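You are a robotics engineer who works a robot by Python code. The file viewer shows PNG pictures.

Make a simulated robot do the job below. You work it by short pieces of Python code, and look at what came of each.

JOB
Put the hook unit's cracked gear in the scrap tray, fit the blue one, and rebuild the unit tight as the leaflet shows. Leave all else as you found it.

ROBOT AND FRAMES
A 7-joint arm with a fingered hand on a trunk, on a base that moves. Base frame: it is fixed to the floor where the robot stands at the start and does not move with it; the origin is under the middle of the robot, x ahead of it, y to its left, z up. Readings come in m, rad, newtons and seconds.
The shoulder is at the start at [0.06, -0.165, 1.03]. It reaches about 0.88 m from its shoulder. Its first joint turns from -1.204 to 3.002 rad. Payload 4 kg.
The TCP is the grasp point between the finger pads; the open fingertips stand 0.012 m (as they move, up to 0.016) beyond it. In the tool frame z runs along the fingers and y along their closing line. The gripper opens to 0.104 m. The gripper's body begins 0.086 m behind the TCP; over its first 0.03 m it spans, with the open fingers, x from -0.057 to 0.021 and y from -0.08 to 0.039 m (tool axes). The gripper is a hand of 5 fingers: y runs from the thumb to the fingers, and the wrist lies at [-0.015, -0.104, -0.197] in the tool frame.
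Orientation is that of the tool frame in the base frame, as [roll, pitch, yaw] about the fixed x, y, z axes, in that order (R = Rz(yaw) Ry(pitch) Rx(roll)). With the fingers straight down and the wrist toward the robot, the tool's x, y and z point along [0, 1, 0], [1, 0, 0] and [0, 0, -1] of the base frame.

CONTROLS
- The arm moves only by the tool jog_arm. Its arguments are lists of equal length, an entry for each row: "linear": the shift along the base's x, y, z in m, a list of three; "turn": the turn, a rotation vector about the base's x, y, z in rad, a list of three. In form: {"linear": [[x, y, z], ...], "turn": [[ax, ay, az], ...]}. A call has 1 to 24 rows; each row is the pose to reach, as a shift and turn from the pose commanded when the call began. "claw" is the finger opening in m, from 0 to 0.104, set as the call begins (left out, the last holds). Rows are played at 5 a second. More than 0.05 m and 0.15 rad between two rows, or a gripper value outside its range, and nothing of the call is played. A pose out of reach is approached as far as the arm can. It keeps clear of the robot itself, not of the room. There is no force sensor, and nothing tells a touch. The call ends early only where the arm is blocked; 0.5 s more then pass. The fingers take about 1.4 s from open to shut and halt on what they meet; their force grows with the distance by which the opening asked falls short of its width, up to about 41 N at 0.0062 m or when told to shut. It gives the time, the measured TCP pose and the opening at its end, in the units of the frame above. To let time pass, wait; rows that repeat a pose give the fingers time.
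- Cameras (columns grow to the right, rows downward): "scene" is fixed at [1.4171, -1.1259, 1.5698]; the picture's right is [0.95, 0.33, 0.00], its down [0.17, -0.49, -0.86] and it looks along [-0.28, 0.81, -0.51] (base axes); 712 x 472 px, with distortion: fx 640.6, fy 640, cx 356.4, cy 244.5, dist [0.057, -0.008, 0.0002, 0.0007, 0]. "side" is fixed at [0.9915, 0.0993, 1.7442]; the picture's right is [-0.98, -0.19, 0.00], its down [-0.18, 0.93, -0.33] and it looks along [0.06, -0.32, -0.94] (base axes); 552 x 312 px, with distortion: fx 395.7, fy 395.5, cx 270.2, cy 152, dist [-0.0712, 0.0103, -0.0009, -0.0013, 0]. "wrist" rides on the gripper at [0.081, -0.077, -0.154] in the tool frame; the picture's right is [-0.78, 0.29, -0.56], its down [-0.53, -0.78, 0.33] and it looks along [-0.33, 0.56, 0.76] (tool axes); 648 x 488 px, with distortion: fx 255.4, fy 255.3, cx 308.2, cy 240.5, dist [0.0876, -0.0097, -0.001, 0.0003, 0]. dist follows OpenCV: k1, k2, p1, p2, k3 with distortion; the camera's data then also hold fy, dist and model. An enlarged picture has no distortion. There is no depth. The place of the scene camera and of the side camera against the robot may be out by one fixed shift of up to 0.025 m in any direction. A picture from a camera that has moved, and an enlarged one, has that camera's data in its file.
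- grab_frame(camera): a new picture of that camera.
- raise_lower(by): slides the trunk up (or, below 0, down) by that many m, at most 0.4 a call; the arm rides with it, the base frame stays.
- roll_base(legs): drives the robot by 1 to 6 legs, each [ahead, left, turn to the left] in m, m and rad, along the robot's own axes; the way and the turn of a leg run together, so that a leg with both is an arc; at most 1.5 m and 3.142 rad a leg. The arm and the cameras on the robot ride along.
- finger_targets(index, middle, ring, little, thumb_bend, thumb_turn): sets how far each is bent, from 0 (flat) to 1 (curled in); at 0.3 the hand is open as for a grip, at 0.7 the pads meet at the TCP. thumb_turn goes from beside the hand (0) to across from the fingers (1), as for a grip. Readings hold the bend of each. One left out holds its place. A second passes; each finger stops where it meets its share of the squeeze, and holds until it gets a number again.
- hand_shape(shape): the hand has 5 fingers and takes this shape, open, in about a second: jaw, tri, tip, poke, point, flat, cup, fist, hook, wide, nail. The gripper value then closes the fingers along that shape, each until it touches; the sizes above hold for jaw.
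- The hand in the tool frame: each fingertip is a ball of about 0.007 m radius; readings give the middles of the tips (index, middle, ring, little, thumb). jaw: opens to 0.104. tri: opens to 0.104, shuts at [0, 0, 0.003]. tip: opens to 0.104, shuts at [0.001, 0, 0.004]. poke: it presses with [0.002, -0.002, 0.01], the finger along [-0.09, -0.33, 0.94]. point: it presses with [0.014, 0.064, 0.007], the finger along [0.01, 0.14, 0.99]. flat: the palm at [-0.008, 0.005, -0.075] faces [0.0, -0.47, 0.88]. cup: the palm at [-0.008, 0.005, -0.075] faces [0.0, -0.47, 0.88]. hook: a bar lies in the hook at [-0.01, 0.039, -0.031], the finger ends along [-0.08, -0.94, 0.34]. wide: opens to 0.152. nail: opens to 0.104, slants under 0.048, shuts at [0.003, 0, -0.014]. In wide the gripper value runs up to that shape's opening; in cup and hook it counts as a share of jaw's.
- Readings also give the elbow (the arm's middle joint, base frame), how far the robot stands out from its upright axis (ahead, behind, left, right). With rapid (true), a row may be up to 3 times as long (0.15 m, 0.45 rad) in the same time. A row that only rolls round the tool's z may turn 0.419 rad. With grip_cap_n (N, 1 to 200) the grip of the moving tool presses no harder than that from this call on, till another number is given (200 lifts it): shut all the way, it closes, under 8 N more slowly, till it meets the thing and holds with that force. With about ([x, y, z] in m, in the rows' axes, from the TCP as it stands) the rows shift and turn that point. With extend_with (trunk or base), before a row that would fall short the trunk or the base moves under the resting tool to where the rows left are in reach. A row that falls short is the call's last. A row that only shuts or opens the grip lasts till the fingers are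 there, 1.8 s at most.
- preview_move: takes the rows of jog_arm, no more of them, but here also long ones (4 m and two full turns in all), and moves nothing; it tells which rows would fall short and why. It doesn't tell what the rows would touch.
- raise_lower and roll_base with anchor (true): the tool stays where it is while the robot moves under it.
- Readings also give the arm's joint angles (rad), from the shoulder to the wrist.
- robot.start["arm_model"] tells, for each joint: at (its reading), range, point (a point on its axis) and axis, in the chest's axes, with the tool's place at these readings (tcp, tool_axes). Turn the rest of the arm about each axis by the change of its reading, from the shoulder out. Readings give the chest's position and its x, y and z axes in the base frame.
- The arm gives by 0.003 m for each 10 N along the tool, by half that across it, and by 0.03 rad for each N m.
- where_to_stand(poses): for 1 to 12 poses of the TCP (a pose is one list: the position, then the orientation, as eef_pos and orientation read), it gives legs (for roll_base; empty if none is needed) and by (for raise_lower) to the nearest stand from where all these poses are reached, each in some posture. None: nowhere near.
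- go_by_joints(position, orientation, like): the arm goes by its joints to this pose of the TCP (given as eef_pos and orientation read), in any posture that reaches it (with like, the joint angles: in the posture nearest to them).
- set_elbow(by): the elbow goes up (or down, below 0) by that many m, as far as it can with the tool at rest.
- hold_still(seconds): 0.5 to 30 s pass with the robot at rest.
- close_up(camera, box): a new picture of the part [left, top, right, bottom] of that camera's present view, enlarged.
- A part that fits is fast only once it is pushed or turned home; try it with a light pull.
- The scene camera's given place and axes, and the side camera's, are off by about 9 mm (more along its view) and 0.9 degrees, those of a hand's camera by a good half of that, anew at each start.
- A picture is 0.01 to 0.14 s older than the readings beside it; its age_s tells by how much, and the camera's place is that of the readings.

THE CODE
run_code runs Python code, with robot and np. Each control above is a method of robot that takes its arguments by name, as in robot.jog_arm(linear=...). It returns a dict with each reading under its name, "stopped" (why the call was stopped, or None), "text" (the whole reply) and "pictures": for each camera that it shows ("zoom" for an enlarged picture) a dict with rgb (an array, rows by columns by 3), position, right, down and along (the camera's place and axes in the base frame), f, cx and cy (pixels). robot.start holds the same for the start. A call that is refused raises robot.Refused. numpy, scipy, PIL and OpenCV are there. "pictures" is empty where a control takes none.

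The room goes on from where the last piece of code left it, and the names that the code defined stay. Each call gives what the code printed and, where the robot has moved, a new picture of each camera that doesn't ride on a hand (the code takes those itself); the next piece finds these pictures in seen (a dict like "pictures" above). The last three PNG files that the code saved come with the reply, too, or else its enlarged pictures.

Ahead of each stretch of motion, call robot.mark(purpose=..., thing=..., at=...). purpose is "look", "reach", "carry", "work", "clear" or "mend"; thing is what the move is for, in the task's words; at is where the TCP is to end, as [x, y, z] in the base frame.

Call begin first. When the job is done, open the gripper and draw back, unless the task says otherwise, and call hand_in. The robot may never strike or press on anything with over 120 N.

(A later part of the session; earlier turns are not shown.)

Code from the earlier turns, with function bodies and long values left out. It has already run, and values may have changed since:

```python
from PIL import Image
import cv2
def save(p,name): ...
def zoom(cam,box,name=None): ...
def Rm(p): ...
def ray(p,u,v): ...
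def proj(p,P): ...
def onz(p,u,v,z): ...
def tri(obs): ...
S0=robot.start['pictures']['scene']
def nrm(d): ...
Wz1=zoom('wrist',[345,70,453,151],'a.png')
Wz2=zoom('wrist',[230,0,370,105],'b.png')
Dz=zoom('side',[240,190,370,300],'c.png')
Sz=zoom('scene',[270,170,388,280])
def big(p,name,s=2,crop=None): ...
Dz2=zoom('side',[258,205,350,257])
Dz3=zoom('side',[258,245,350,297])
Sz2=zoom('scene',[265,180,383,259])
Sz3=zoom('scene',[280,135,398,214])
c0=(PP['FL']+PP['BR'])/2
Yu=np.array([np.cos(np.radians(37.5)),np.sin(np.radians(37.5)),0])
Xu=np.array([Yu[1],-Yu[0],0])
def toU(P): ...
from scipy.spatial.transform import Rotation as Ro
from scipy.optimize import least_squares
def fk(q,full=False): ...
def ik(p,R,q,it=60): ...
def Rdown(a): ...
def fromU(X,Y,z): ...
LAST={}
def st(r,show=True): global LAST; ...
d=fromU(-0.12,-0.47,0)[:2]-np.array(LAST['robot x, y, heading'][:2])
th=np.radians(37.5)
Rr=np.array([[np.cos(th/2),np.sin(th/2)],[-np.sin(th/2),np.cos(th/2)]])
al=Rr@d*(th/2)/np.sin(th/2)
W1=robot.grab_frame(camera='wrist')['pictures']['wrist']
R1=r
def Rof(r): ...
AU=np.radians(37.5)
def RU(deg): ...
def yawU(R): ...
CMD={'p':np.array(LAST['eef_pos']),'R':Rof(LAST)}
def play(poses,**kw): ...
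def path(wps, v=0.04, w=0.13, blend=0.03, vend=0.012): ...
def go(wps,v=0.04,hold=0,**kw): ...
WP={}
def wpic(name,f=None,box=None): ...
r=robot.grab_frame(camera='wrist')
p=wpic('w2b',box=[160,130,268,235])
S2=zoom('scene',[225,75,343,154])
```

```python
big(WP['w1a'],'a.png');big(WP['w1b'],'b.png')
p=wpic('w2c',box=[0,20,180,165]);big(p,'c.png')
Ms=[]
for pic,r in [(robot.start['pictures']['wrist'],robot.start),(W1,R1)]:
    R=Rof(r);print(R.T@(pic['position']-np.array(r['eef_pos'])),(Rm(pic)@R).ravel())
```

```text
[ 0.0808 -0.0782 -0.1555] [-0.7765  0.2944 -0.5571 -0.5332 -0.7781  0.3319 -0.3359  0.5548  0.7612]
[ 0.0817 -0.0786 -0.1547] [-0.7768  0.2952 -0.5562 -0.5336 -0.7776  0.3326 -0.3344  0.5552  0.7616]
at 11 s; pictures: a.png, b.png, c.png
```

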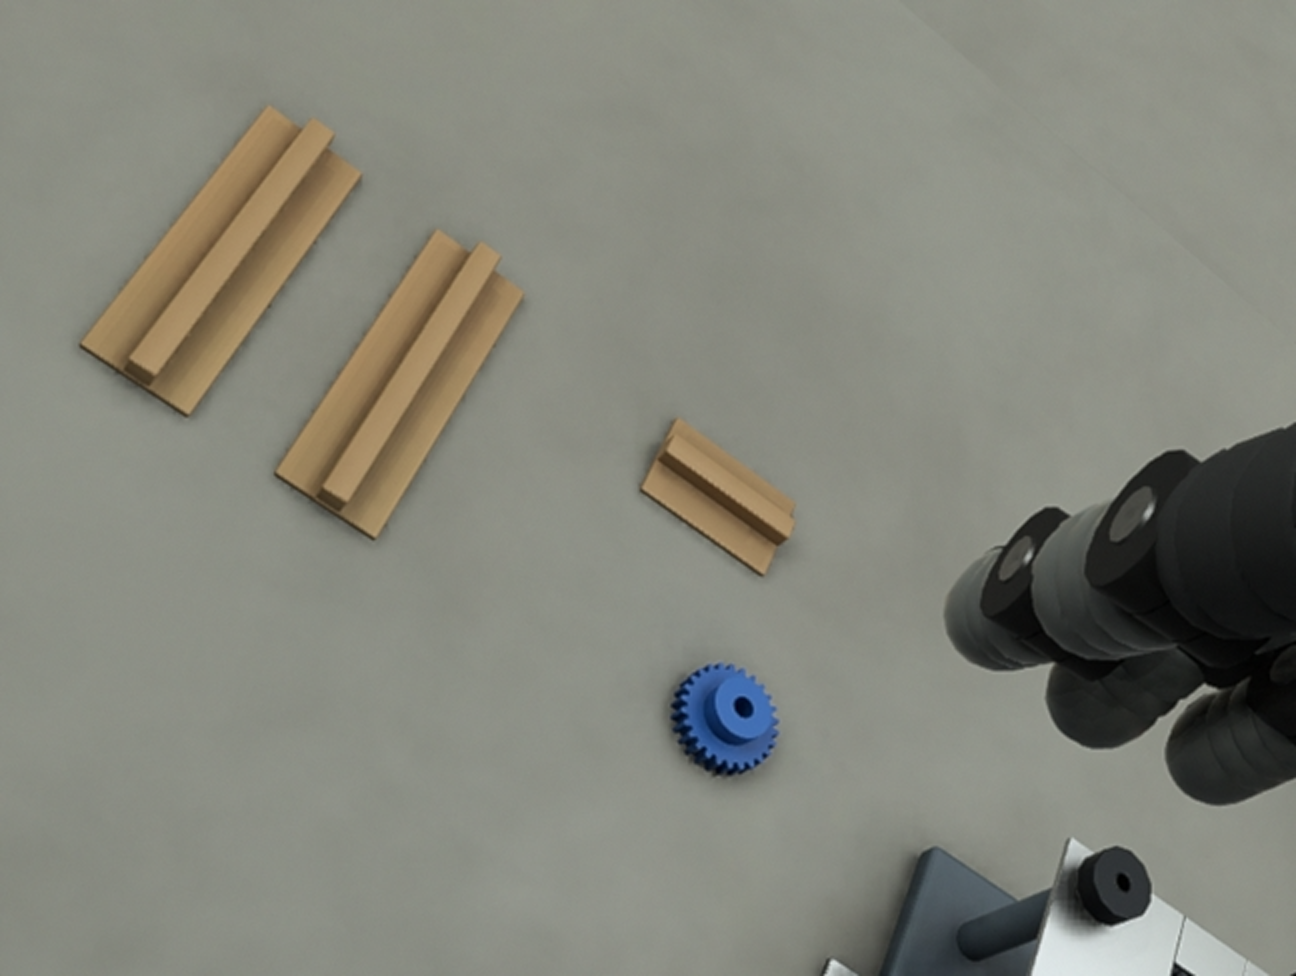

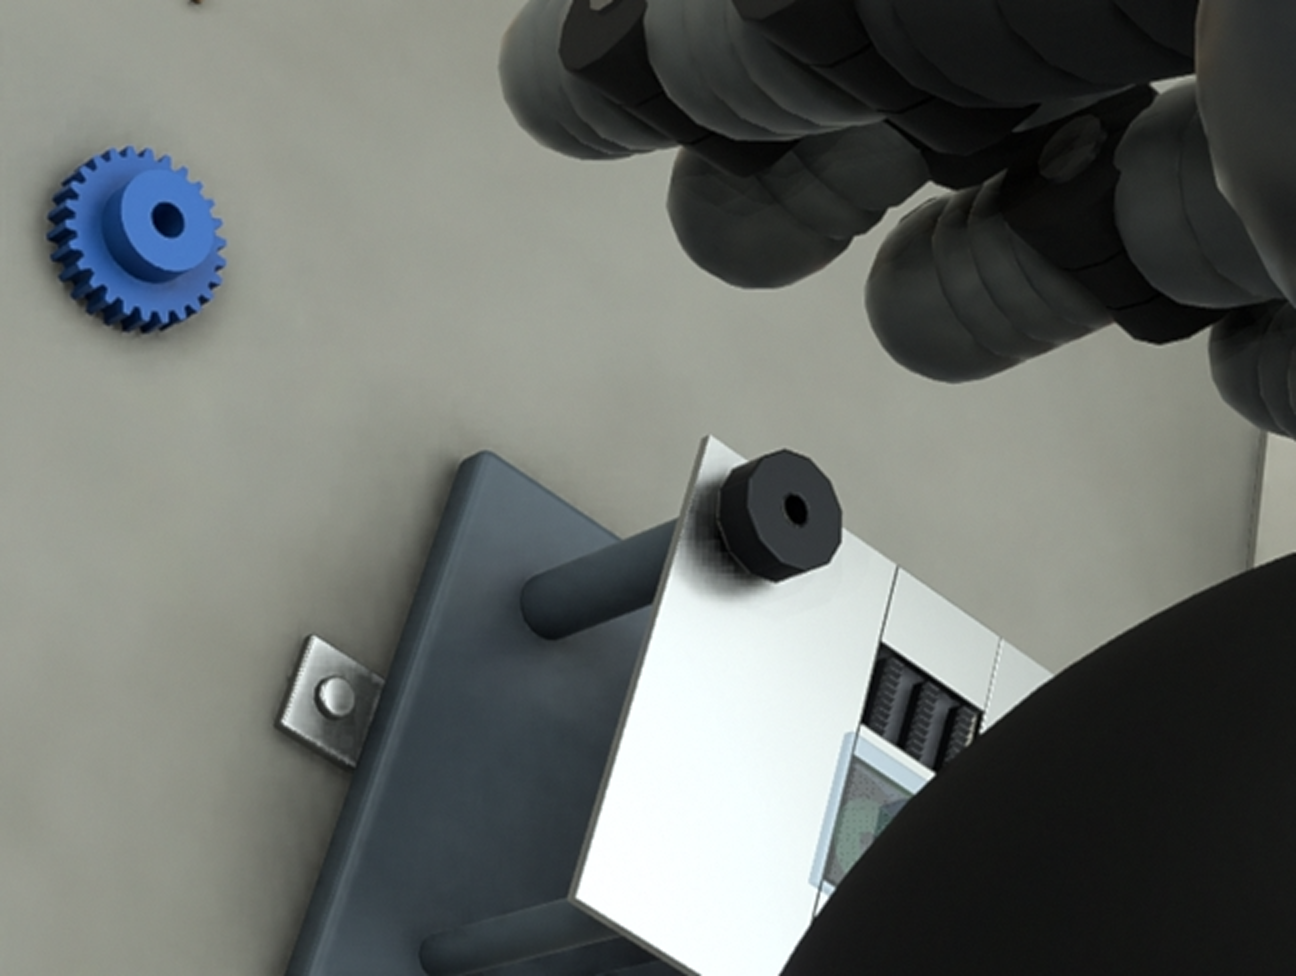

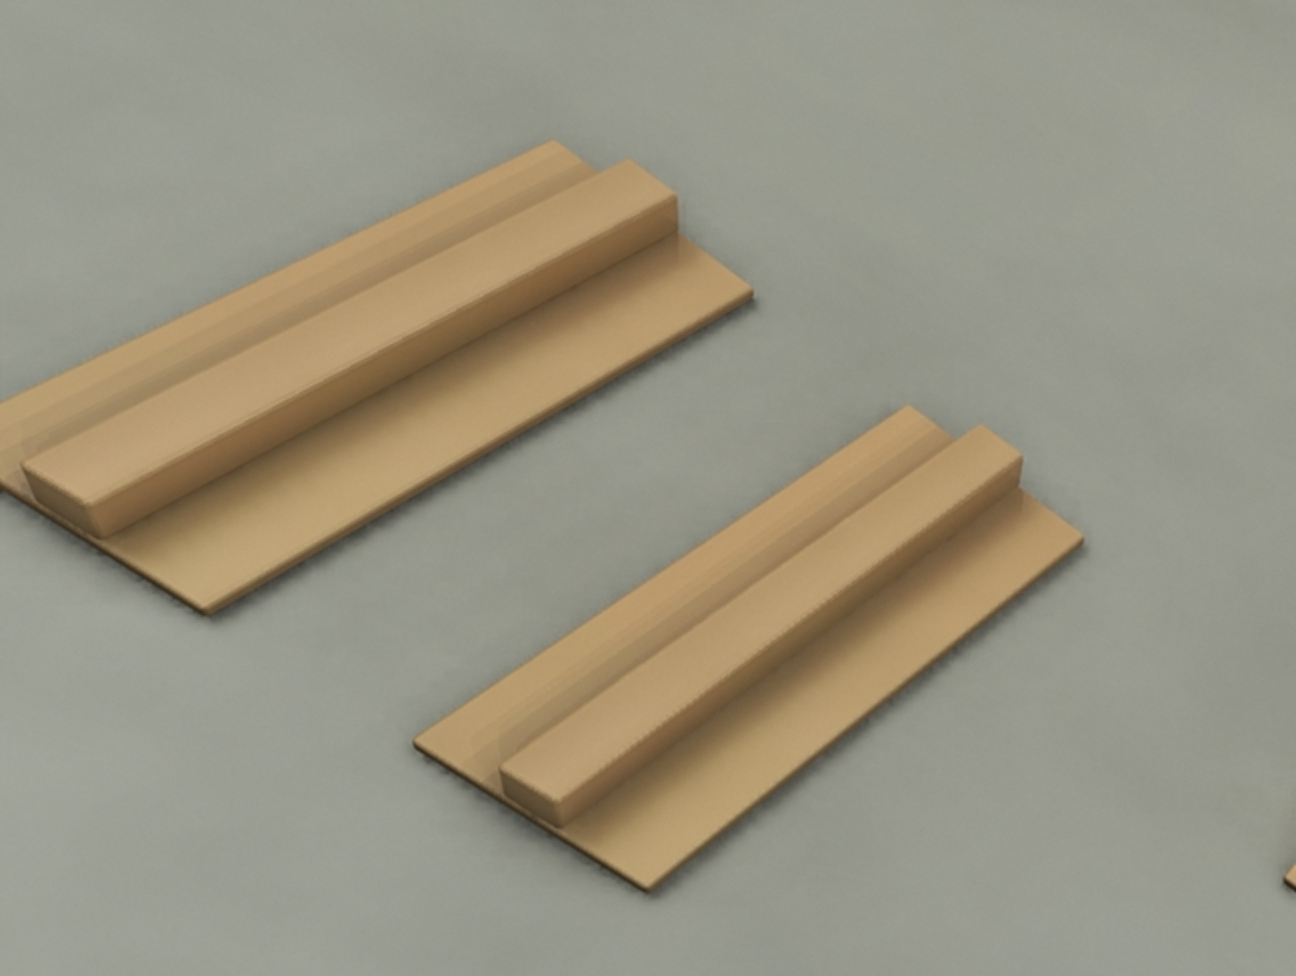

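```python
MP=np.array([0.081,-0.0775,-0.1548]);MR=np.array([[-0.7764,0.2954,-0.5567],[-0.5339,-0.7776,0.3319],[-0.335,0.555,0.7615]])
u_,s_,v_=np.linalg.svd(MR);MR=u_@v_
def orth(M): a,b,c=np.linalg.svd(M);return a@c
def toolof(p):
    R=orth(Rm(p)).T@MR; return p['position']-R@MP,R
OBS=[]
def ob(cam,p,d,s=2,w=1.0,off=(0,0),grp=None):
    for k,(u,v) in d.items():
        OBS.append(dict(cam=cam,p=p,k=k,u=(u+0.5)/s-0.5+off[0],v=(v+0.5)/s-0.5+off[1],w=w,grp=grp))
ob('w',Wz1,dict(BL=(272,78),FL=(347,288),FR=(527,358),nutL=(331,88),nutR=(468,160),boltL=(144,296)),1,0.6,grp='w0')
ob('w',Wz2,dict(gear=(520,383),r1fr=(175,297),r1fl=(97,267),r1bl=(51,53),r2fr=(303,347),r2fl=(234,322),r2bl=(185,121),r3fr=(462,305),r3fl=(382,270),r3bl=(366,215)),1,0.5,grp='w0')
ob('w',WP['w1a'],dict(gear=(743,708),r1fr=(188,413),r1fl=(81,344),r1bl=(270,107),r1br=(361,174),r2fr=(375,537),r2fl=(276,473),r2bl=(437,230),r2br=(523,293),r3fr=(765,573),r3fl=(641,488),r3bl=(677,418),nutL=(1123,883),BL=(1071,838)),grp='w1')
ob('w',WP['w1b'],dict(gear=(167,219),BL=(709,436),FL=(576,897),nutL=(796,510),boltL=(337,696)),grp='w1')
ob('w',WP['w2a'],dict(BL=(658,50),FL=(440,560),FR=(1053,885),nutL=(739,124),boltL=(289,320)),grp='w2')
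ob('w',WP['w2b'],dict(gear=(650,734),r3fl=(468,247),r3fr=(781,467),r3br=(885,329),r3bl=(592,113)),grp='w2')
ob('w',WP['w2c'],dict(r1fr=(208,610),r1br=(754,290),r1bl=(553,140),r2fl=(413,742),r2fr=(649,887),r2br=(1084,538),r2bl=(908,405)),grp='w2')
ob('s',Sz2,dict(FL=(264,190),FR=(463,566),BR=(1100,458),nutL=(804,77),nutR=(990,351),r3fr=(1072,166),r3fl=(984,45),r3br=(1251,139),r3bl=(1160,16)))
ob('s',Sz,dict(boltR=(371,395)),1,0.7)
ob('s',Sz3,dict(r1fr=(123,186),r1fl=(102,153),r1br=(396,147),r2fr=(163,251),r2fl=(141,216),r2br=(445,208)),1,0.5)
ob('d',Dz2,dict(BR=(74,186),nutR=(189,225)))
ob('d',Dz3,dict(BL=(463,497),FL=(1046,189),nutL=(494,361),boltL=(788,476)))
ob('d',Dz,dict(FR=(294,19),boltR=(213,43)),1,0.7)
TIPO=[] # (cam,pic,grp,toolpoint,u,v,w)
def tipob(cam,p,grp,pt,u,v,w=0.3,s=2): TIPO.append((cam,p,grp,np.array(pt),(u+.5)/s-.5,(v+.5)/s-.5,w))
t2=WP['w2a']['tips'];t1=WP['w1b']['tips']
tipob('s',S2,'w2',t2[4],549,806);tipob('s',S2,'w2',t2[0],855,768)
tipob('w',WP['w2a'],'w2',t2[0],829,165)
tipob('w',WP['w1b'],'w1',t1[0],594,65);tipob('w',WP['w1b'],'w1',t1[1],758,200);tipob('w',WP['w1b'],'w1',t1[2],957,290)
CAL={'w':np.zeros(6),'s':np.zeros(6),'d':np.zeros(6)};GD={}
def corr(cam,p,cal=None,g=None):
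    cal=CAL[cam] if cal is None else cal
    q=dict(p);R=orth(Rm(p));pos=np.array(p['position'],float)
    if cam=='w':
        tp,tR=toolof(p)
        if g is not None: tp=tp+g[:3];tR=Ro.from_rotvec(g[3:]).as_matrix()@tR
        pos=tp+tR@(MP+cal[:3]);R=Ro.from_rotvec(cal[3:]).as_matrix()@MR@tR.T
    else:
        pos=pos+cal[:3];R=Ro.from_rotvec(cal[3:]).as_matrix()@R
    q['position']=pos;q['right'],q['down'],q['along']=R;return q
FE={}
def ba(verbose=True,sp=0.0005,sr=0.001):
    keys=sorted({o['k'] for o in OBS});grps=sorted({o['grp'] for o in OBS if o['grp']})
    gp={o['grp']:o['p'] for o in OBS if o['grp']}
    for k in keys:
        if k not in FE:
            oo=[(corr(o['cam'],o['p']),o['u'],o['v']) for o in OBS if o['k']==k]
            FE[k]=tri(oo)[0] if len(oo)>1 else onz(*oo[0],0.9)
    x0=np.r_[CAL['w'],CAL['s'],CAL['d'],np.concatenate([GD.get(g,np.zeros(6)) for g in grps]),np.concatenate([FE[k] for k in keys])]
    def un(x):
        return {'w':x[:6],'s':x[6:12],'d':x[12:18]},{g:x[18+6*i:24+6*i] for i,g in enumerate(grps)},{k:x[18+6*len(grps)+3*i:][:3] for i,k in enumerate(keys)}
    def f(x):
        cal,gd,fe=un(x);res=[];ch={}
        def cc(cam,p,g):
            if id(p) not in ch: ch[id(p)]=corr(cam,p,cal[cam],gd.get(g))
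            return ch[id(p)]
        for o in OBS: res+=list((proj(cc(o['cam'],o['p'],o['grp']),fe[o['k']])[0]-[o['u'],o['v']])*o['w']/0.6)
        for cam,p,g,pt,u,v,w in TIPO:
            tp,tR=toolof(gp[g]);tp=tp+gd[g][:3];tR=Ro.from_rotvec(gd[g][3:]).as_matrix()@tR
            res+=list((proj(cc(cam,p,g),tp+tR@pt)[0]-[u,v])*w/0.6)
        res+=list(cal['w']/([0.004]*3+[0.008]*3))+list(cal['s']/([0.015]*3+[0.015]*3))+list(cal['d']/([0.015]*3+[0.015]*3))
        for g in grps: res+=list(gd[g]/([sp*(3 if g=='w0' else 1)]*3+[sr*(2 if g=='w0' else 1)]*3))
        z=[fe[k][2] for k in ('FL','FR','BL','BR')];res+=[(a-np.mean(z))/0.0001 for a in z]
        z=[fe[k][2] for k in keys if k[0]=='r' and k[1] in '123' and len(k)==4];res+=[(a-np.mean(z))/0.0003 for a in z]
        res+=[(fe['nutL'][2]-fe['nutR'][2])/0.0002,(fe['boltL'][2]-fe['boltR'][2])/0.0002]
        res+=list((fe['FL']+fe['BR']-fe['FR']-fe['BL'])/0.0002)
        return np.array(res)
    s=least_squares(f,x0,loss='soft_l1',f_scale=2,x_scale=0.001)
    cal,gd,fe=un(s.x);CAL.update(cal);GD.update(gd);FE.update(fe)
    cov=np.sqrt(np.diag(np.linalg.pinv(s.jac.T@s.jac)));sc,sg,sf=un(cov)
    if verbose:
        print('cost',s.cost,len(s.fun))
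        for k in cal: print(k,cal[k]*1000,'+-',sc[k]*1000)
        for g in gd: print(g,gd[g]*1000)
        for k in keys: print(k,toU(fe[k])*1000,'+-',sf[k]*1000)
        for i,o in enumerate(OBS):
            if np.abs(s.fun[2*i:2*i+2]).max()>2.5: print('out',o['cam'],o['grp'],o['k'],s.fun[2*i:2*i+2])
        print('tips',s.fun[2*len(OBS):2*len(OBS)+2*len(TIPO)])
ba()
```

```text
cost 48.205117068457206 221
w [ 6.0796 -3.3378  2.1409  0.9405  4.4088  9.5479] +- [0.5855 0.6089 0.6237 1.731  1.5746 2.2614]
s [ 4.2764 21.6006 -0.6186  6.5664  4.9672 -7.0825] +- [3.8873 3.7375 2.9025 1.5491 2.4611 1.8496]
d [11.4833 13.7594  3.7476 -6.7571  0.3086  5.3221] +- [3.4543 3.013  2.4498 3.5837 4.1758 2.94  ]
w0 [-0.7081 -0.1284  1.0724 -0.7195  0.83    0.8507]
w1 [ 0.3118  0.1879  0.0856  0.0811 -0.4709  0.4433]
w2 [-0.2447 -0.2081 -0.2051  0.1468  0.2643 -0.5781]
BL [-73.4861  65.3024 935.4092] +- [0.8111 0.6535 0.7453]
BR [ 72.1108  65.5377 935.4147] +- [1.0153 0.8823 0.7467]
FL [-73.4803 -46.0299 935.4129] +- [0.7024 0.6154 0.7387]
FR [ 72.1943 -45.8959 935.429 ] +- [0.9207 0.8587 0.744 ]
boltL [-97.9753   5.5147 857.1632] +- [0.8023 0.6668 0.9307]
boltR [ 96.4291   5.6095 857.1477] +- [1.101  1.1074 0.937 ]
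gear [-183.1731   78.2077  868.4099] +- [0.8997 0.6954 1.043 ]
nutL [-56.798   51.8094 949.9329] +- [0.7987 0.654  0.7357]
nutR [ 55.0863  51.7991 949.9258] +- [0.9699 0.8362 0.7448]
r1bl [-437.0373  190.7062  852.5345] +- [1.213  1.0852 1.012 ]
r1br [-397.739   191.068   852.1494] +- [1.1709 1.0403 1.0009]
r1fl [-436.9784   61.5879  852.0736] +- [1.0507 0.9353 0.9807]
r1fr [-397.7194   61.9362  852.0123] +- [0.982  0.8744 0.9683]
r2bl [-365.0093  190.8537  852.2817] +- [1.1465 0.9784 0.9916]
r2br [-325.6188  190.8094  852.2035] +- [1.1152 0.942  0.9942]
r2fl [-365.0437   61.3605  852.0135] +- [0.9451 0.8255 0.9696]
r2fr [-325.6549   61.774   852.1462] +- [0.9076 0.7699 0.9602]
r3bl [-250.7142  185.9445  852.4215] +- [1.0552 0.8395 0.9836]
r3br [-191.1347  186.0062  852.1387] +- [1.0486 0.8275 0.9725]
r3fl [-250.7483  146.4853  852.3252] +- [0.978  0.7822 0.9629]
r3fr [-191.4031  146.8457  852.2136] +- [0.9686 0.7569 0.9532]
out w w0 FL [ 2.6971 -0.8107]
tips [-0.8986 -0.4069  0.6527 -0.0451  4.7399 -2.5901 -0.3706  1.7479 -1.0932 -2.3191  0.0395  1.3312]
at 11 s; pictures: none, as the robot has not moved
```

```python
c0=(FE['boltL']+FE['boltR'])/2
def fu(X,Y,z): return fromU(X/1000,Y/1000,z/1000)
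def tu(P): return toU(P)*1000
def circ(X,Y,z,r,n=48): return np.array([fu(X+r*np.cos(a),Y+r*np.sin(a),z) for a in np.linspace(0,2*np.pi,n+1)])
def rect(X0,X1,Y0,Y1,z): return np.array([fu(X0,Y0,z),fu(X1,Y0,z),fu(X1,Y1,z),fu(X0,Y1,z),fu(X0,Y0,z)])
def over(pc,curves,name,s=2,crop=None,gam=1.0):
    im=pc['rgb']
    if gam!=1: im=(255*(im/255.)**gam).astype(np.uint8)
    im=cv2.resize(im,None,fx=s,fy=s,interpolation=cv2.INTER_CUBIC)
    cols=[(255,0,0),(0,255,255),(255,255,0),(255,0,255),(0,255,0),(255,128,0)]
    for i,c in enumerate(curves):
        uv=(proj(pc,c)+0.5)*s-0.5
        if len(uv)==1: cv2.drawMarker(im,tuple(int(round(a)) for a in uv[0]),cols[i%6],cv2.MARKER_CROSS,9,1)
        else: cv2.polylines(im,[np.round(uv*16).astype(np.int32)],False,cols[i%6],1,cv2.LINE_AA,4)
    if crop: im=im[crop[1]:crop[3],crop[0]:crop[2]]
    Image.fromarray(im).save(name)
def cw(name,g=None): return corr('w',WP[name],g=GD.get(g))
def px(pc,U,V,z,s=2): return tu(onz(pc,(U+.5)/s-.5,(V+.5)/s-.5,z/1000))
def t2x(*oo):
    X,e=tri([(p,(U+.5)/2-.5,(V+.5)/2-.5) for p,U,V in oo]);return tu(X),np.round(np.array(e)*1000,2)
cs2=corr('s',Sz2);cd2=corr('d',Dz2);cd3=corr('d',Dz3)
print('win corners',t2x((cs2,696,246),(cw('w2a','w2'),800,364),(cd2,555,560)),t2x((cs2,502,273),(cd2,743,463)),t2x((cs2,558,385),(cd2,634,251)),t2x((cs2,759,355),(cd2,447,342),(cw('w2a','w2'),945,455)))
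print('knob',t2x((cs2,645,217),(cw('w2a','w2'),862,436),(cd2,594,457)),t2x((cs2,583,226),(cd2,653,427)))
cur=[rect(-20,20,-20.5,15,937.4),rect(-9,9,-8.7,3.3,949.4),circ(-56,46.2,950,13),circ(56,46.2,950,13),circ(56,46.2,939,13),rect(-72.8,72.8,-51.6,59.8,935.4)]
over(cs2,cur,'a.png');over(cw('w2a','w2'),cur,'b.png');over(cd2,cur,'c.png')
```

```text
win corners (array([-19.724 ,  14.9967, 938.3567]), array([0.19, 0.41, 0.27])) (array([-19.8543, -20.5547, 939.1995]), array([0.07, 0.07])) (array([ 19.9128, -21.1737, 937.0845]), array([0.18, 0.18])) (array([ 20.5943,  14.9293, 937.1633]), array([0.27, 0.39, 0.36]))
knob (array([ -8.7574,   2.8274, 951.1727]), array([0.56, 0.75, 0.32])) (array([ -8.6797,  -8.0234, 951.7867]), array([0.08, 0.08]))
at 11 s; pictures: a.png, b.png, c.png
```

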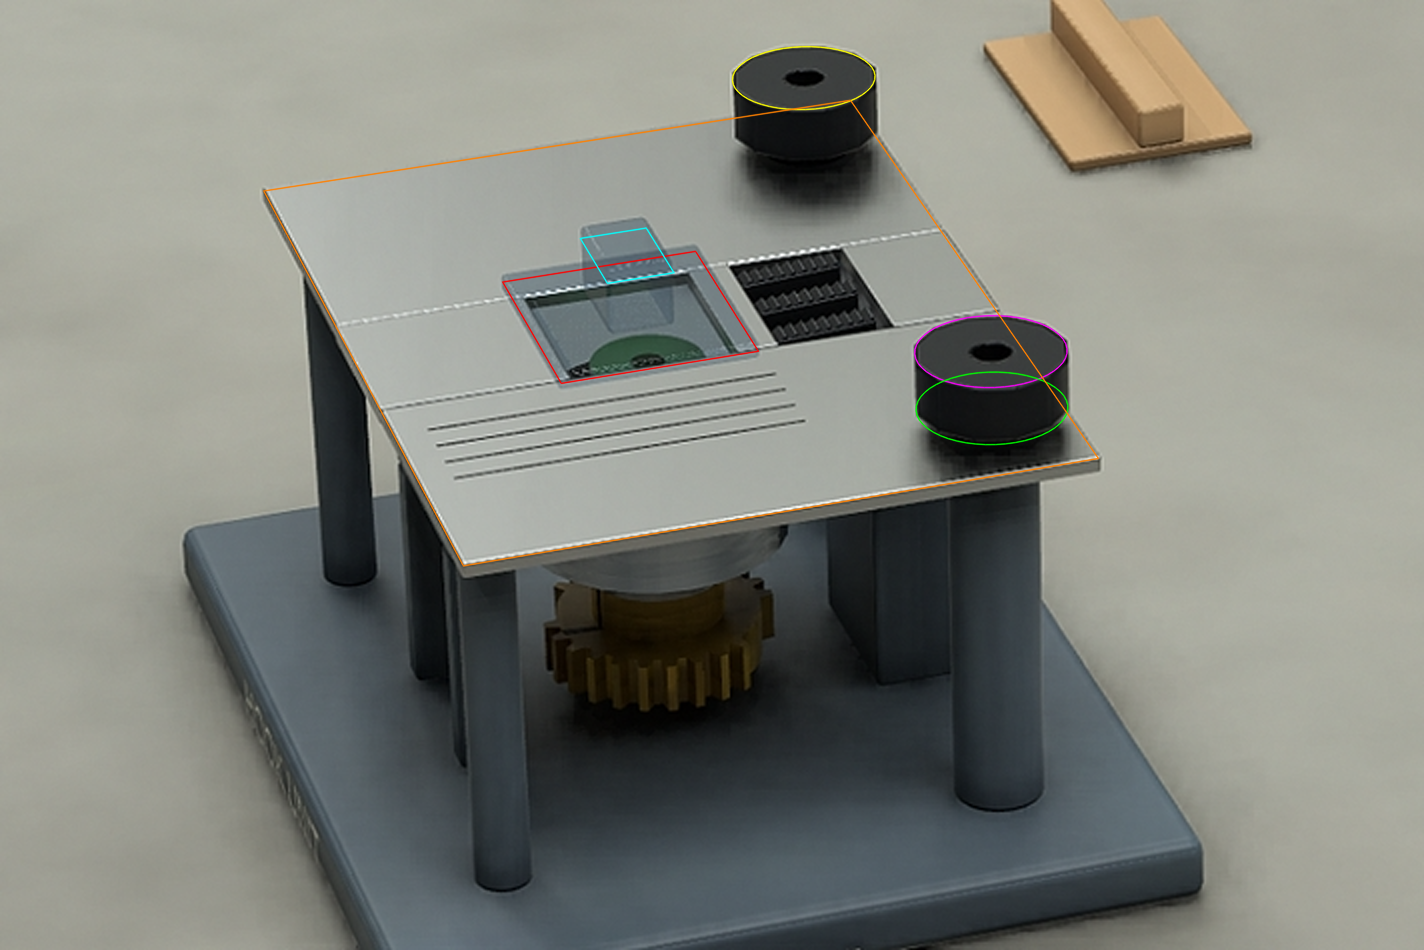

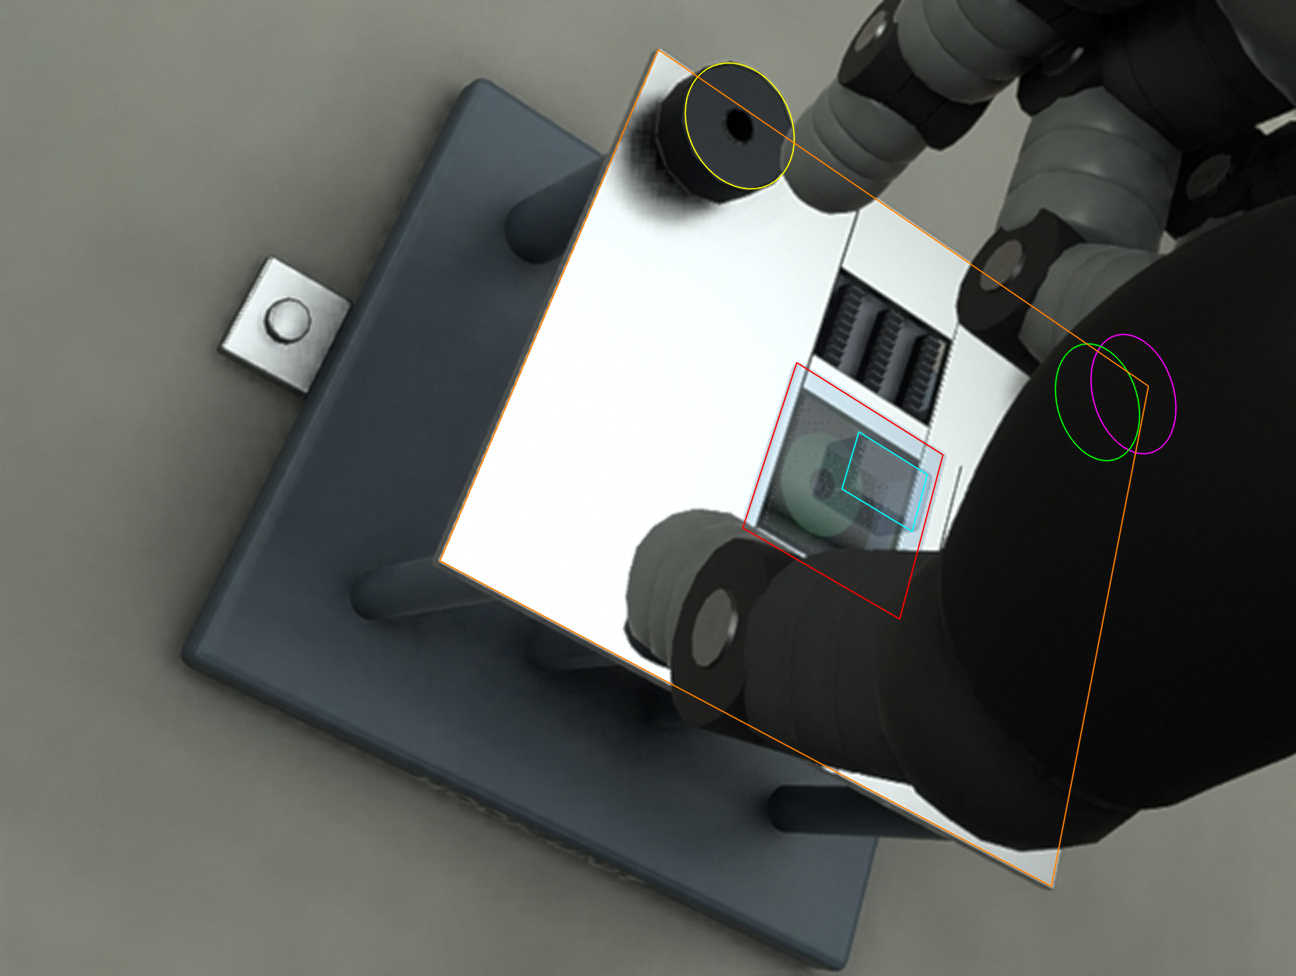

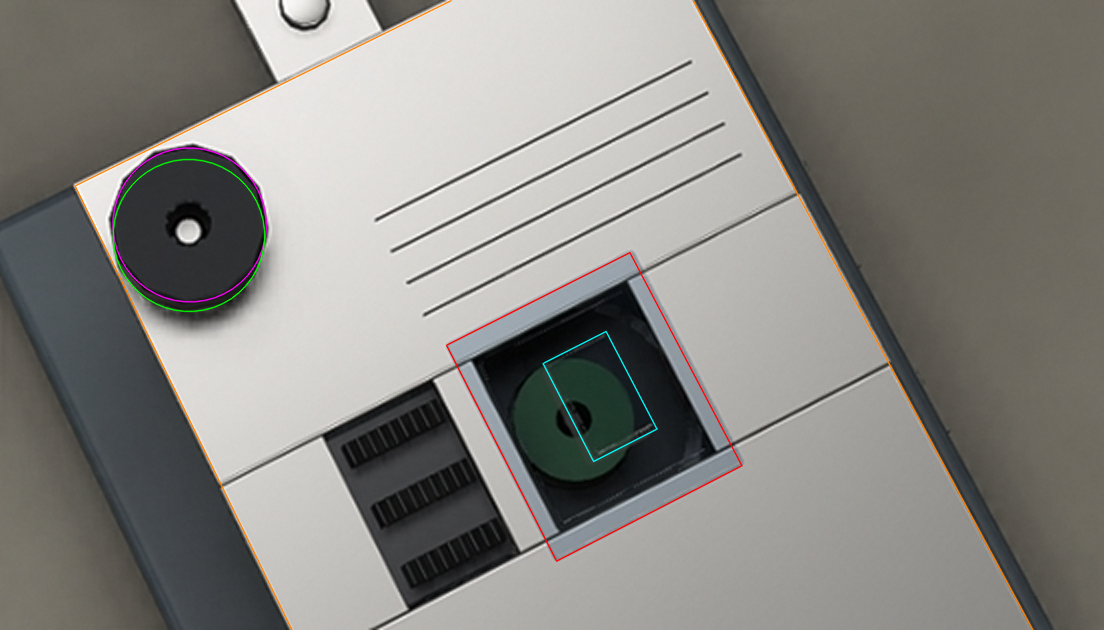

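```python
def now():
    p=robot.grab_frame(camera='wrist')['pictures']['wrist'];tp,tR=toolof(p);return tp,tR
def rep():
    tp,tR=now();print('cam-tool U',tu(tp),'cmd U',tu(CMD['p']),'read U',tu(LAST['eef_pos']),'rot err mrad',Ro.from_matrix(tR@CMD['R'].T).as_rotvec()*1000)
    return tp,tR
tp,tR=rep()
CMD['p']=(tp+np.array(LAST['eef_pos']))/2
robot.mark(purpose='reach',thing='clear window',at=list(map(float,fu(0,-2.8,951))))
r=go([(fu(0,-2.8,975),RU(0))],claw=0.03);print(r['fingertips']);rep()
def tipc(pc,tp,tR,tips,idx=(0,4)):
    cs=[]
    for i in idx:
        c=tp+tR@np.array(tips[i]);d=c-pc['position'];d/=np.linalg.norm(d);a=np.cross(d,[0,0,1.]);a/=np.linalg.norm(a);b=np.cross(d,a)
        rr=0.008 if i==4 else 0.0072
        cs.append(np.array([c+rr*(np.cos(t)*a+np.sin(t)*b) for t in np.linspace(0,6.29,40)]))
    return cs
WB=[245,225,353,306]
p=wpic('w3a',box=[225,215,385,335]);tp,tR=toolof(p)
S3=zoom('scene',[265,160,383,239])
over(cw('w3a'),cur+tipc(cw('w3a'),tp,tR,r['fingertips']),'a.png');cs=corr('s',S3);over(cs,cur+tipc(cs,tp,tR,r['fingertips']),'b.png')
```

```text
cam-tool U [ -90.5184  -45.7572 1059.658 ] cmd U [ -89.2269  -45.5621 1060.    ] read U [ -91.6585  -46.8314 1059.1   ] rot err mrad [1.8934 0.0938 3.9607]
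t 12.6 stopped None pos [ 0.9473 -0.0049  0.9744] U [ 0.0023 -0.0045  0.9744] rpy [ 3.141 -0.001  2.229] gap 0.0299
   err mm [ 0.0694 -2.887  -0.6   ] rot mrad [1.1539 0.1407 3.7049] yaw 0.2 q [1.84, 0.874, -2.084, 2.276, 0.81, -1.173, 1.616]
[[-0.0005, 0.0224, 0.0039], [-0.0089, -0.0038, -0.0466], [-0.025, -0.0069, -0.0554], [-0.0366, -0.0077, -0.0606], [-0.0002, -0.0229, 0.0027]]
cam-tool U [  0.6029  -4.1483 974.5514] cmd U [ -0.   -2.8 975. ] read U [  2.3327  -4.5024 974.4   ] rot err mrad [2.119  0.1187 3.091 ]
at 13 s; pictures: scene, side, a.png, b.png
```

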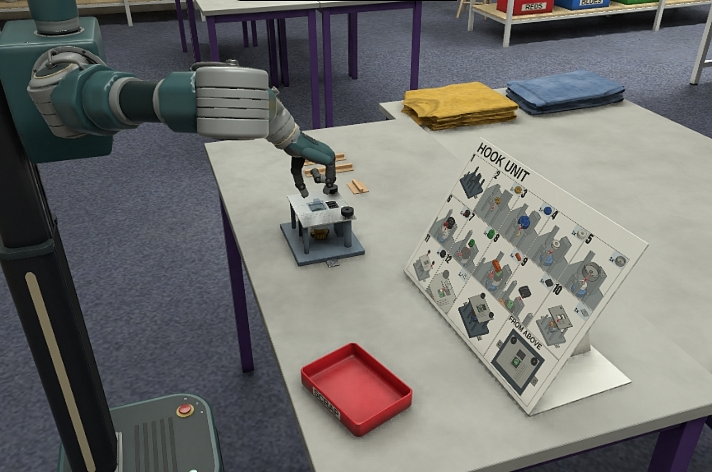

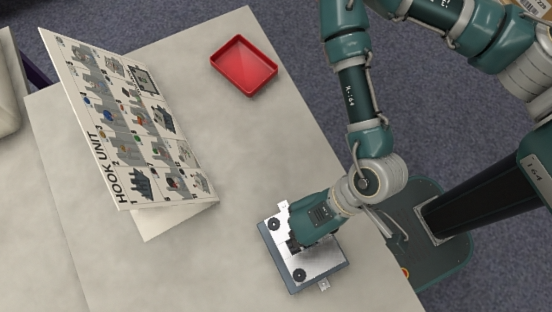

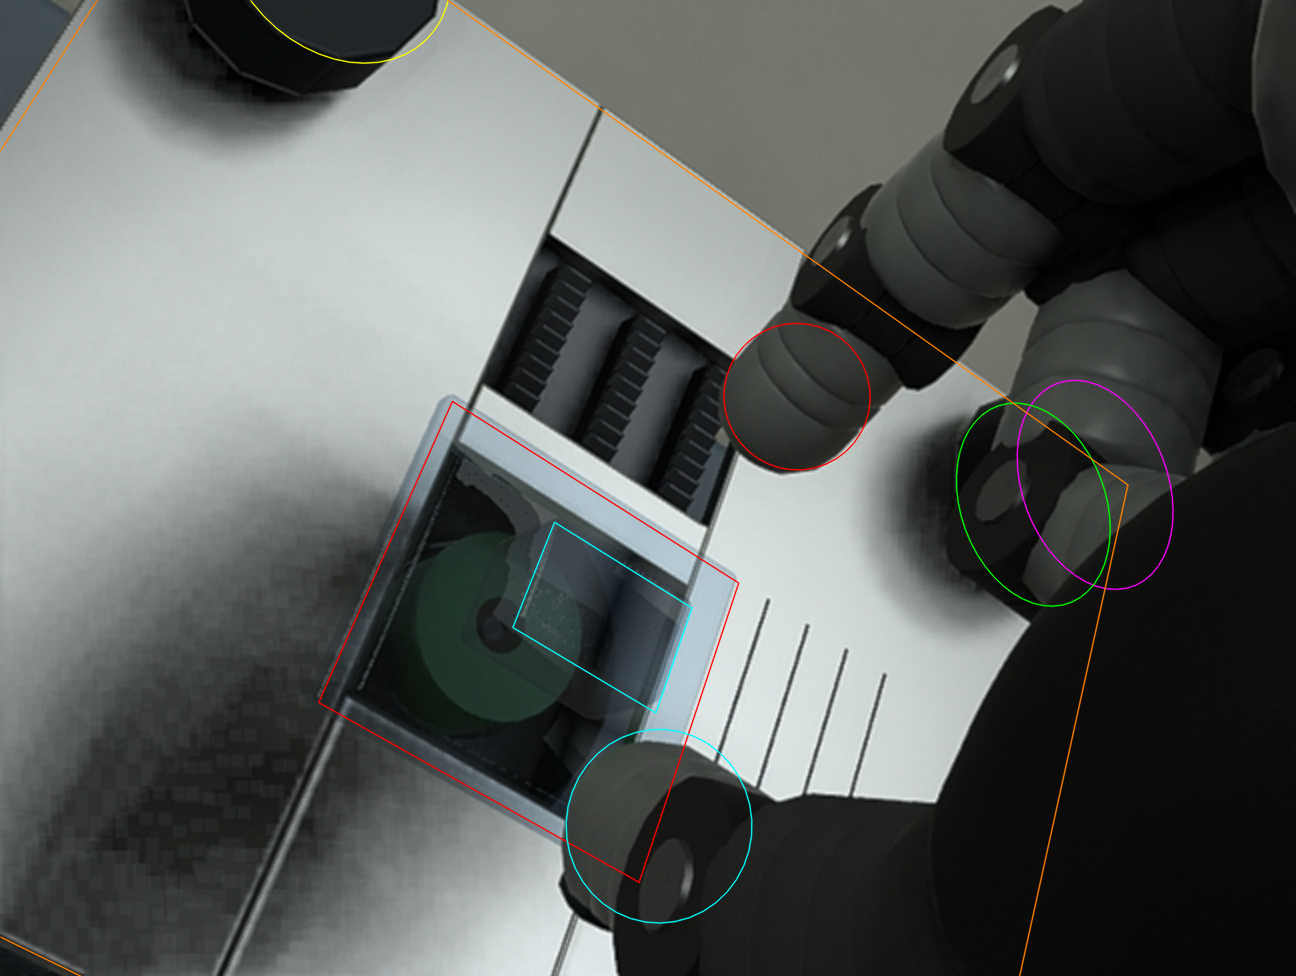

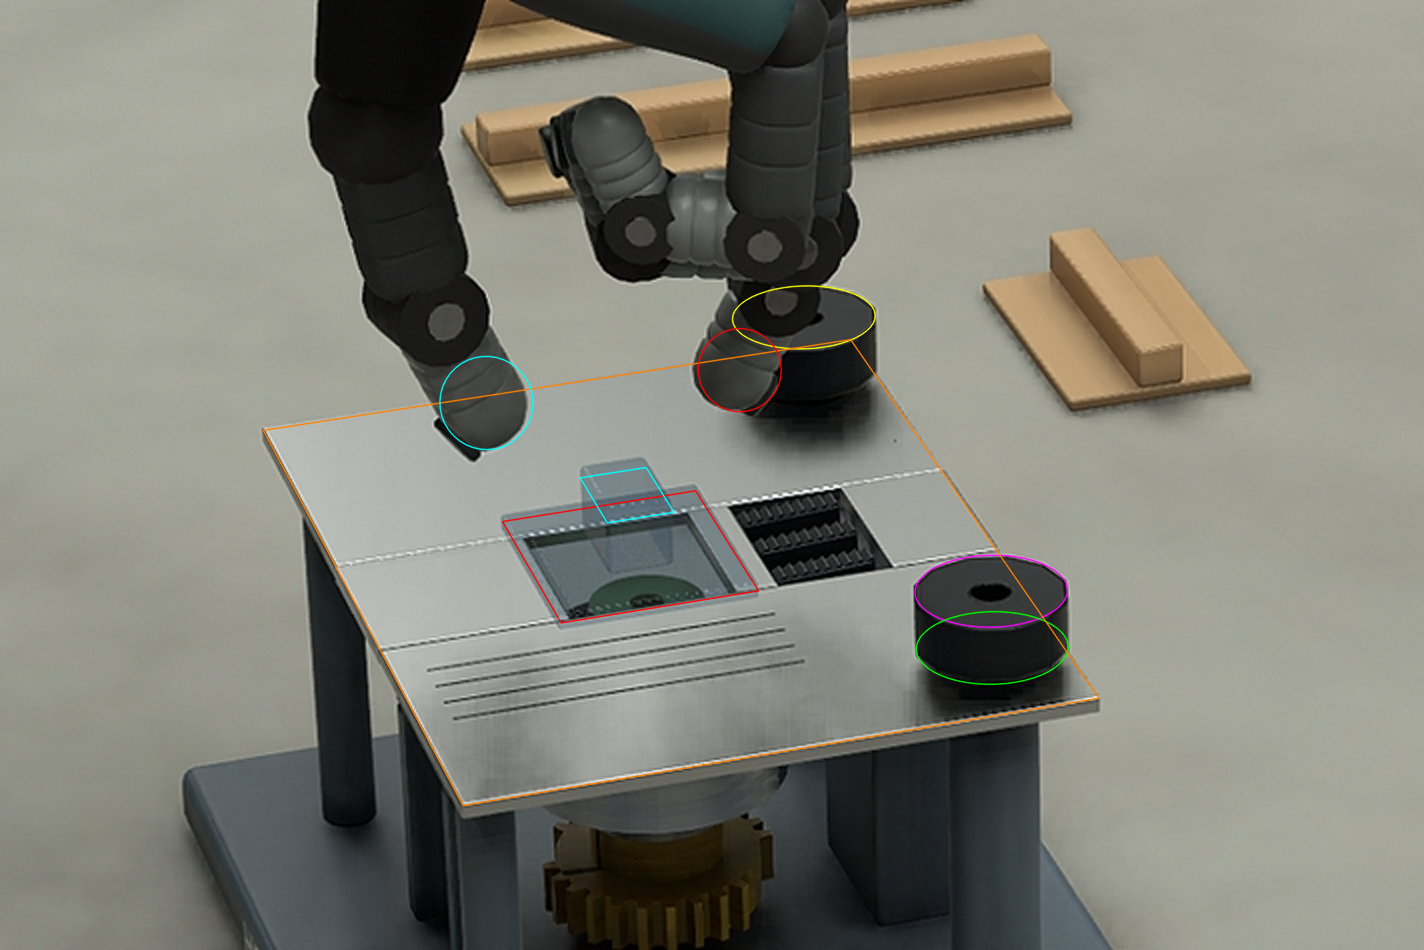

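```python
def sync():
    tp,tR=now();CMD['p']=tp;CMD['R']=tR;return tp,tR
def grip(c,cap=None,n=1):
    kw={} if cap is None else {'grip_cap_n':cap}
    r=play([(CMD['p'].copy(),CMD['R'].copy())]*n,claw=c,**kw);print('   tips',np.array(r['fingertips']).ravel()*1000);return r
def look(name,curves=[],box=[245,225,375,322],sbox=None,fs=('a.png','b.png'),gam=0.7,idx=(0,4)):
    p=wpic(name,box=box);tp,tR=toolof(p);pc=cw(name);over(pc,curves+tipc(pc,tp,tR,LAST['fingertips'],idx),fs[0],gam=gam)
    if sbox is None:
        u,v=proj(corr('s',S0),tp)[0];u=int(np.clip(u,60,650));v=int(np.clip(v+5,41,430));sbox=[u-59,v-40,u+59,v+39]
    s=zoom('scene',sbox);WP[name+'s']=s;sc=corr('s',s);over(sc,curves+tipc(sc,tp,tR,LAST['fingertips'],idx),fs[1],gam=gam)
    print(name,'tool U',tu(tp),'yaw',round(yawU(tR),2),'tilt mrad',np.array([tR[:,2]@Xu,tR[:,2]@Yu])*1000)
    return pc,sc
sync()
go([(fu(0,-2.8,951.2),RU(0))],v=0.015);rep()
grip(0.0,cap=8);rep()
look('w4',cur[:2]);
```

```text
t 13.4 stopped None pos [ 0.9488 -0.003   0.952 ] U [ 0.0017 -0.0022  0.952 ] rpy [-3.141 -0.001  2.22 ] gap 0.0299
   err mm [ 1.5694 -0.987   0.8   ] rot mrad [ 0.4354  1.0778 -5.2945] yaw -0.3 q [1.778, 0.86, -2.094, 2.255, 0.742, -1.166, 1.651]
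cam-tool U [  0.5698  -4.0316 950.8156] cmd U [ -0.   -2.8 951.2] read U [  1.7384  -2.1558 952.    ] rot err mrad [ 1.3118  1.4626 -3.9347]
t 15.2 stopped None pos [ 0.949  -0.0035  0.9523] U [ 0.0023 -0.0023  0.9523] rpy [ 3.139 -0.002  2.217] gap 0.0056
   err mm [ 1.7694 -1.487   1.1   ] rot mrad [ 3.1615 -0.8525 -8.2974] yaw -0.5 q [1.778, 0.864, -2.096, 2.257, 0.738, -1.168, 1.653]
   tips [  1.    9.9   4.8  -9.7  -3.6 -52.3 -25.   -7.4 -60.3 -36.1  -6.9 -65.5  -0.2 -11.4   3.3]
cam-tool U [  1.1898  -3.452  952.461 ] cmd U [ -0.   -2.8 951.2] read U [  2.2569  -2.3015 952.3   ] rot err mrad [ 2.5184 -0.9421 -5.9646]
w4 tool U [  1.1898  -3.452  952.461 ] yaw -0.34 tilt mrad [-1.4177  2.2847]
at 15 s; pictures: scene, side, a.png, b.png
```

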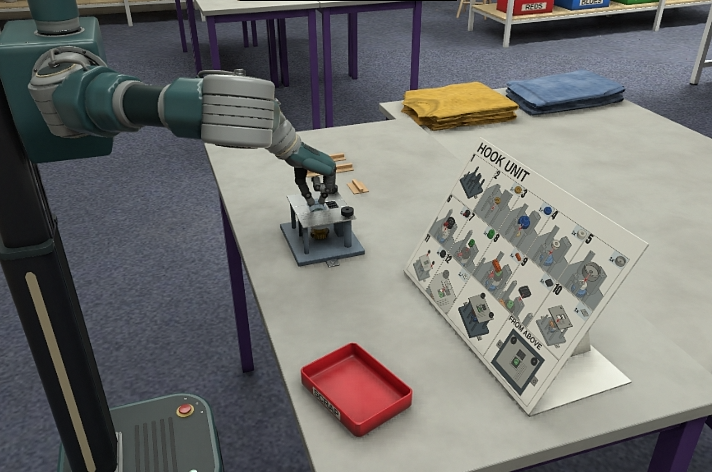

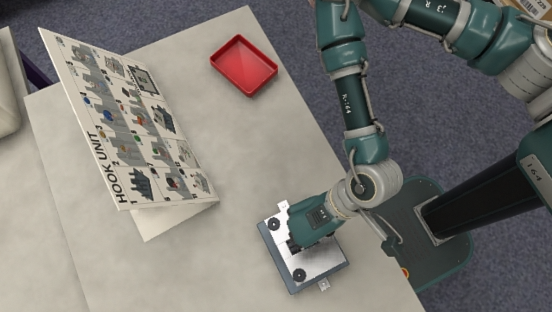

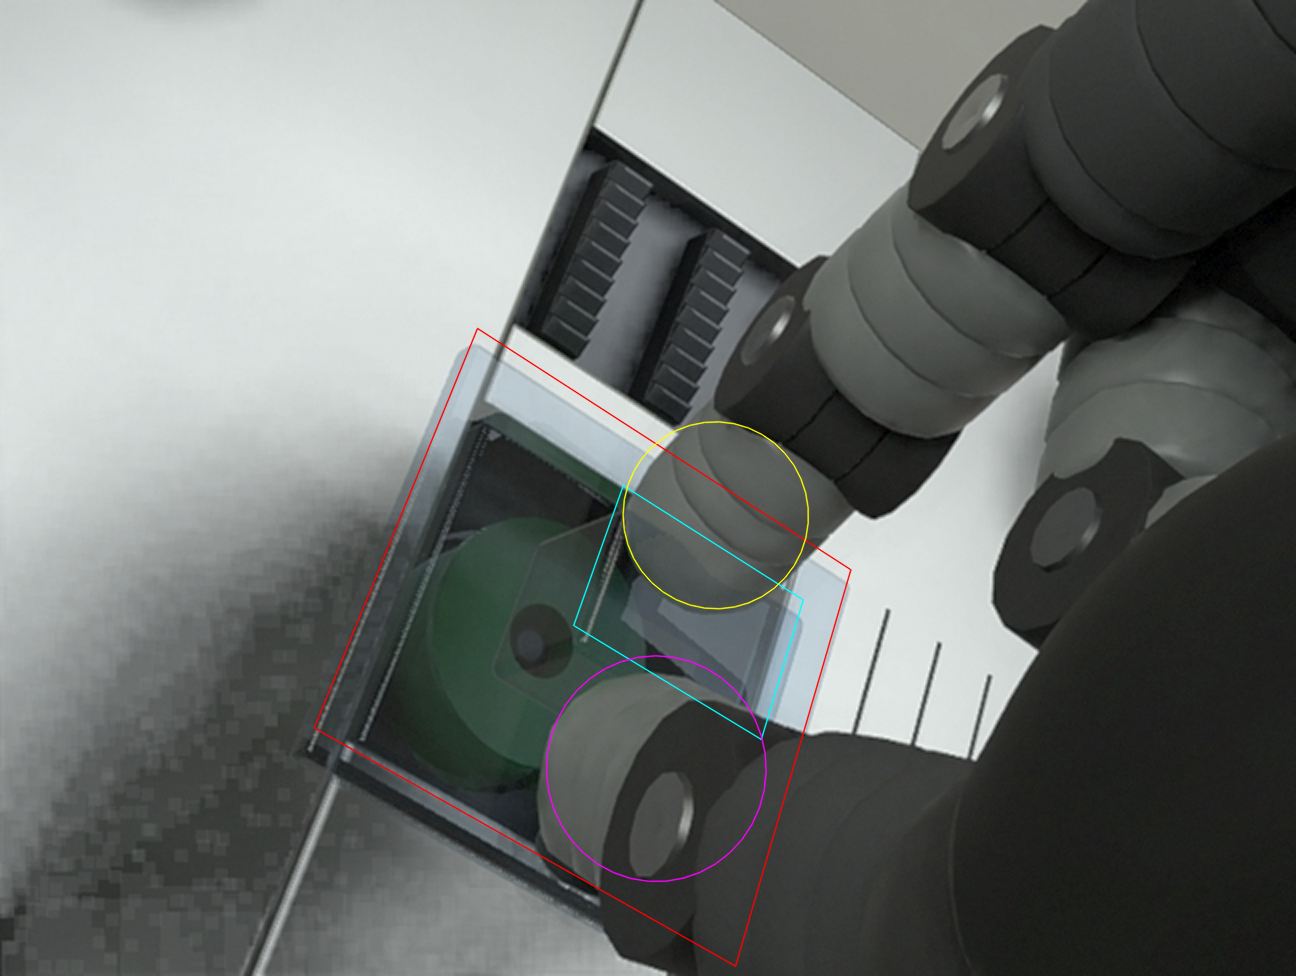

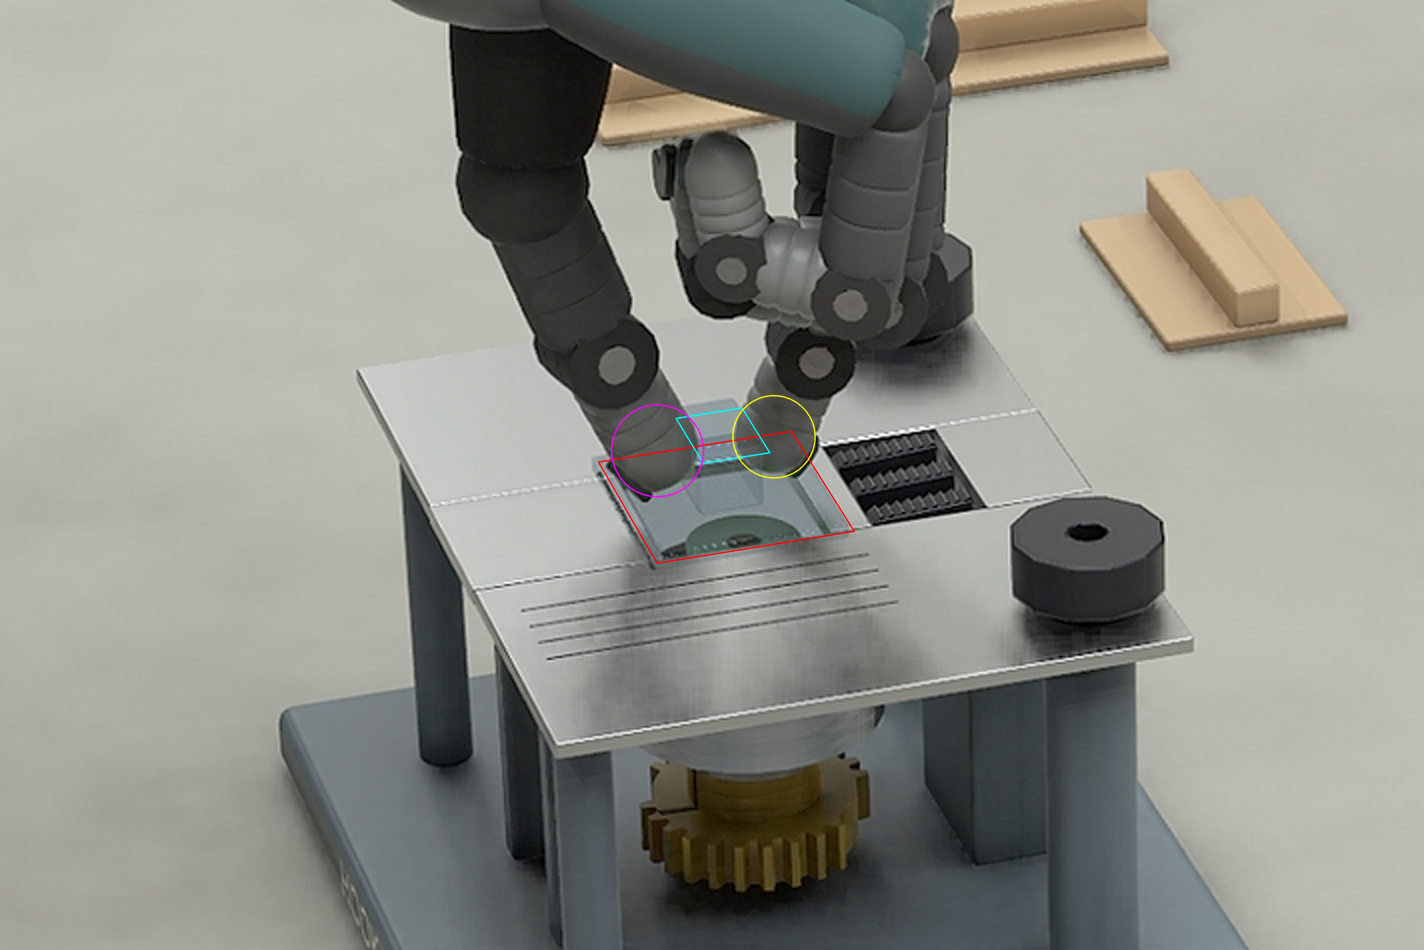

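```python
robot.mark(purpose='carry',thing='clear window',at=list(map(float,fu(-195,-90,868))))
go([(fu(0,-2.8,962),RU(0),0.01),(fu(-10,-10,985),RU(0)),(fu(-120,-60,975),RU(0)),(fu(-195,-90,890),RU(0))]);
print(np.array(LAST['fingertips'])*1000)
look('w5');
```

```text
t 17.7 stopped None pos [0.7616 0.1011 0.8908] U [-0.1948 -0.0873  0.8908] rpy [ 3.141 -0.002  2.217] gap 0.0062
   err mm [2.2583 1.4931 0.8   ] rot mrad [ 1.9506  0.7393 -8.2954] yaw -0.5 q [1.55, 0.159, -2.035, 2.145, 0.716, -1.534, 2.166]
[[  1.    7.8   4.9]
 [ -7.6  -3.  -57.3]
 [-24.7  -4.5 -65.8]
 [-37.2  -5.3 -71.6]
 [  0.1 -12.9   3.5]]
w5 tool U [-193.4375  -89.181   892.402 ] yaw -0.34 tilt mrad [-1.3507  1.4511]
at 18 s; pictures: scene, side, a.png, b.png
```

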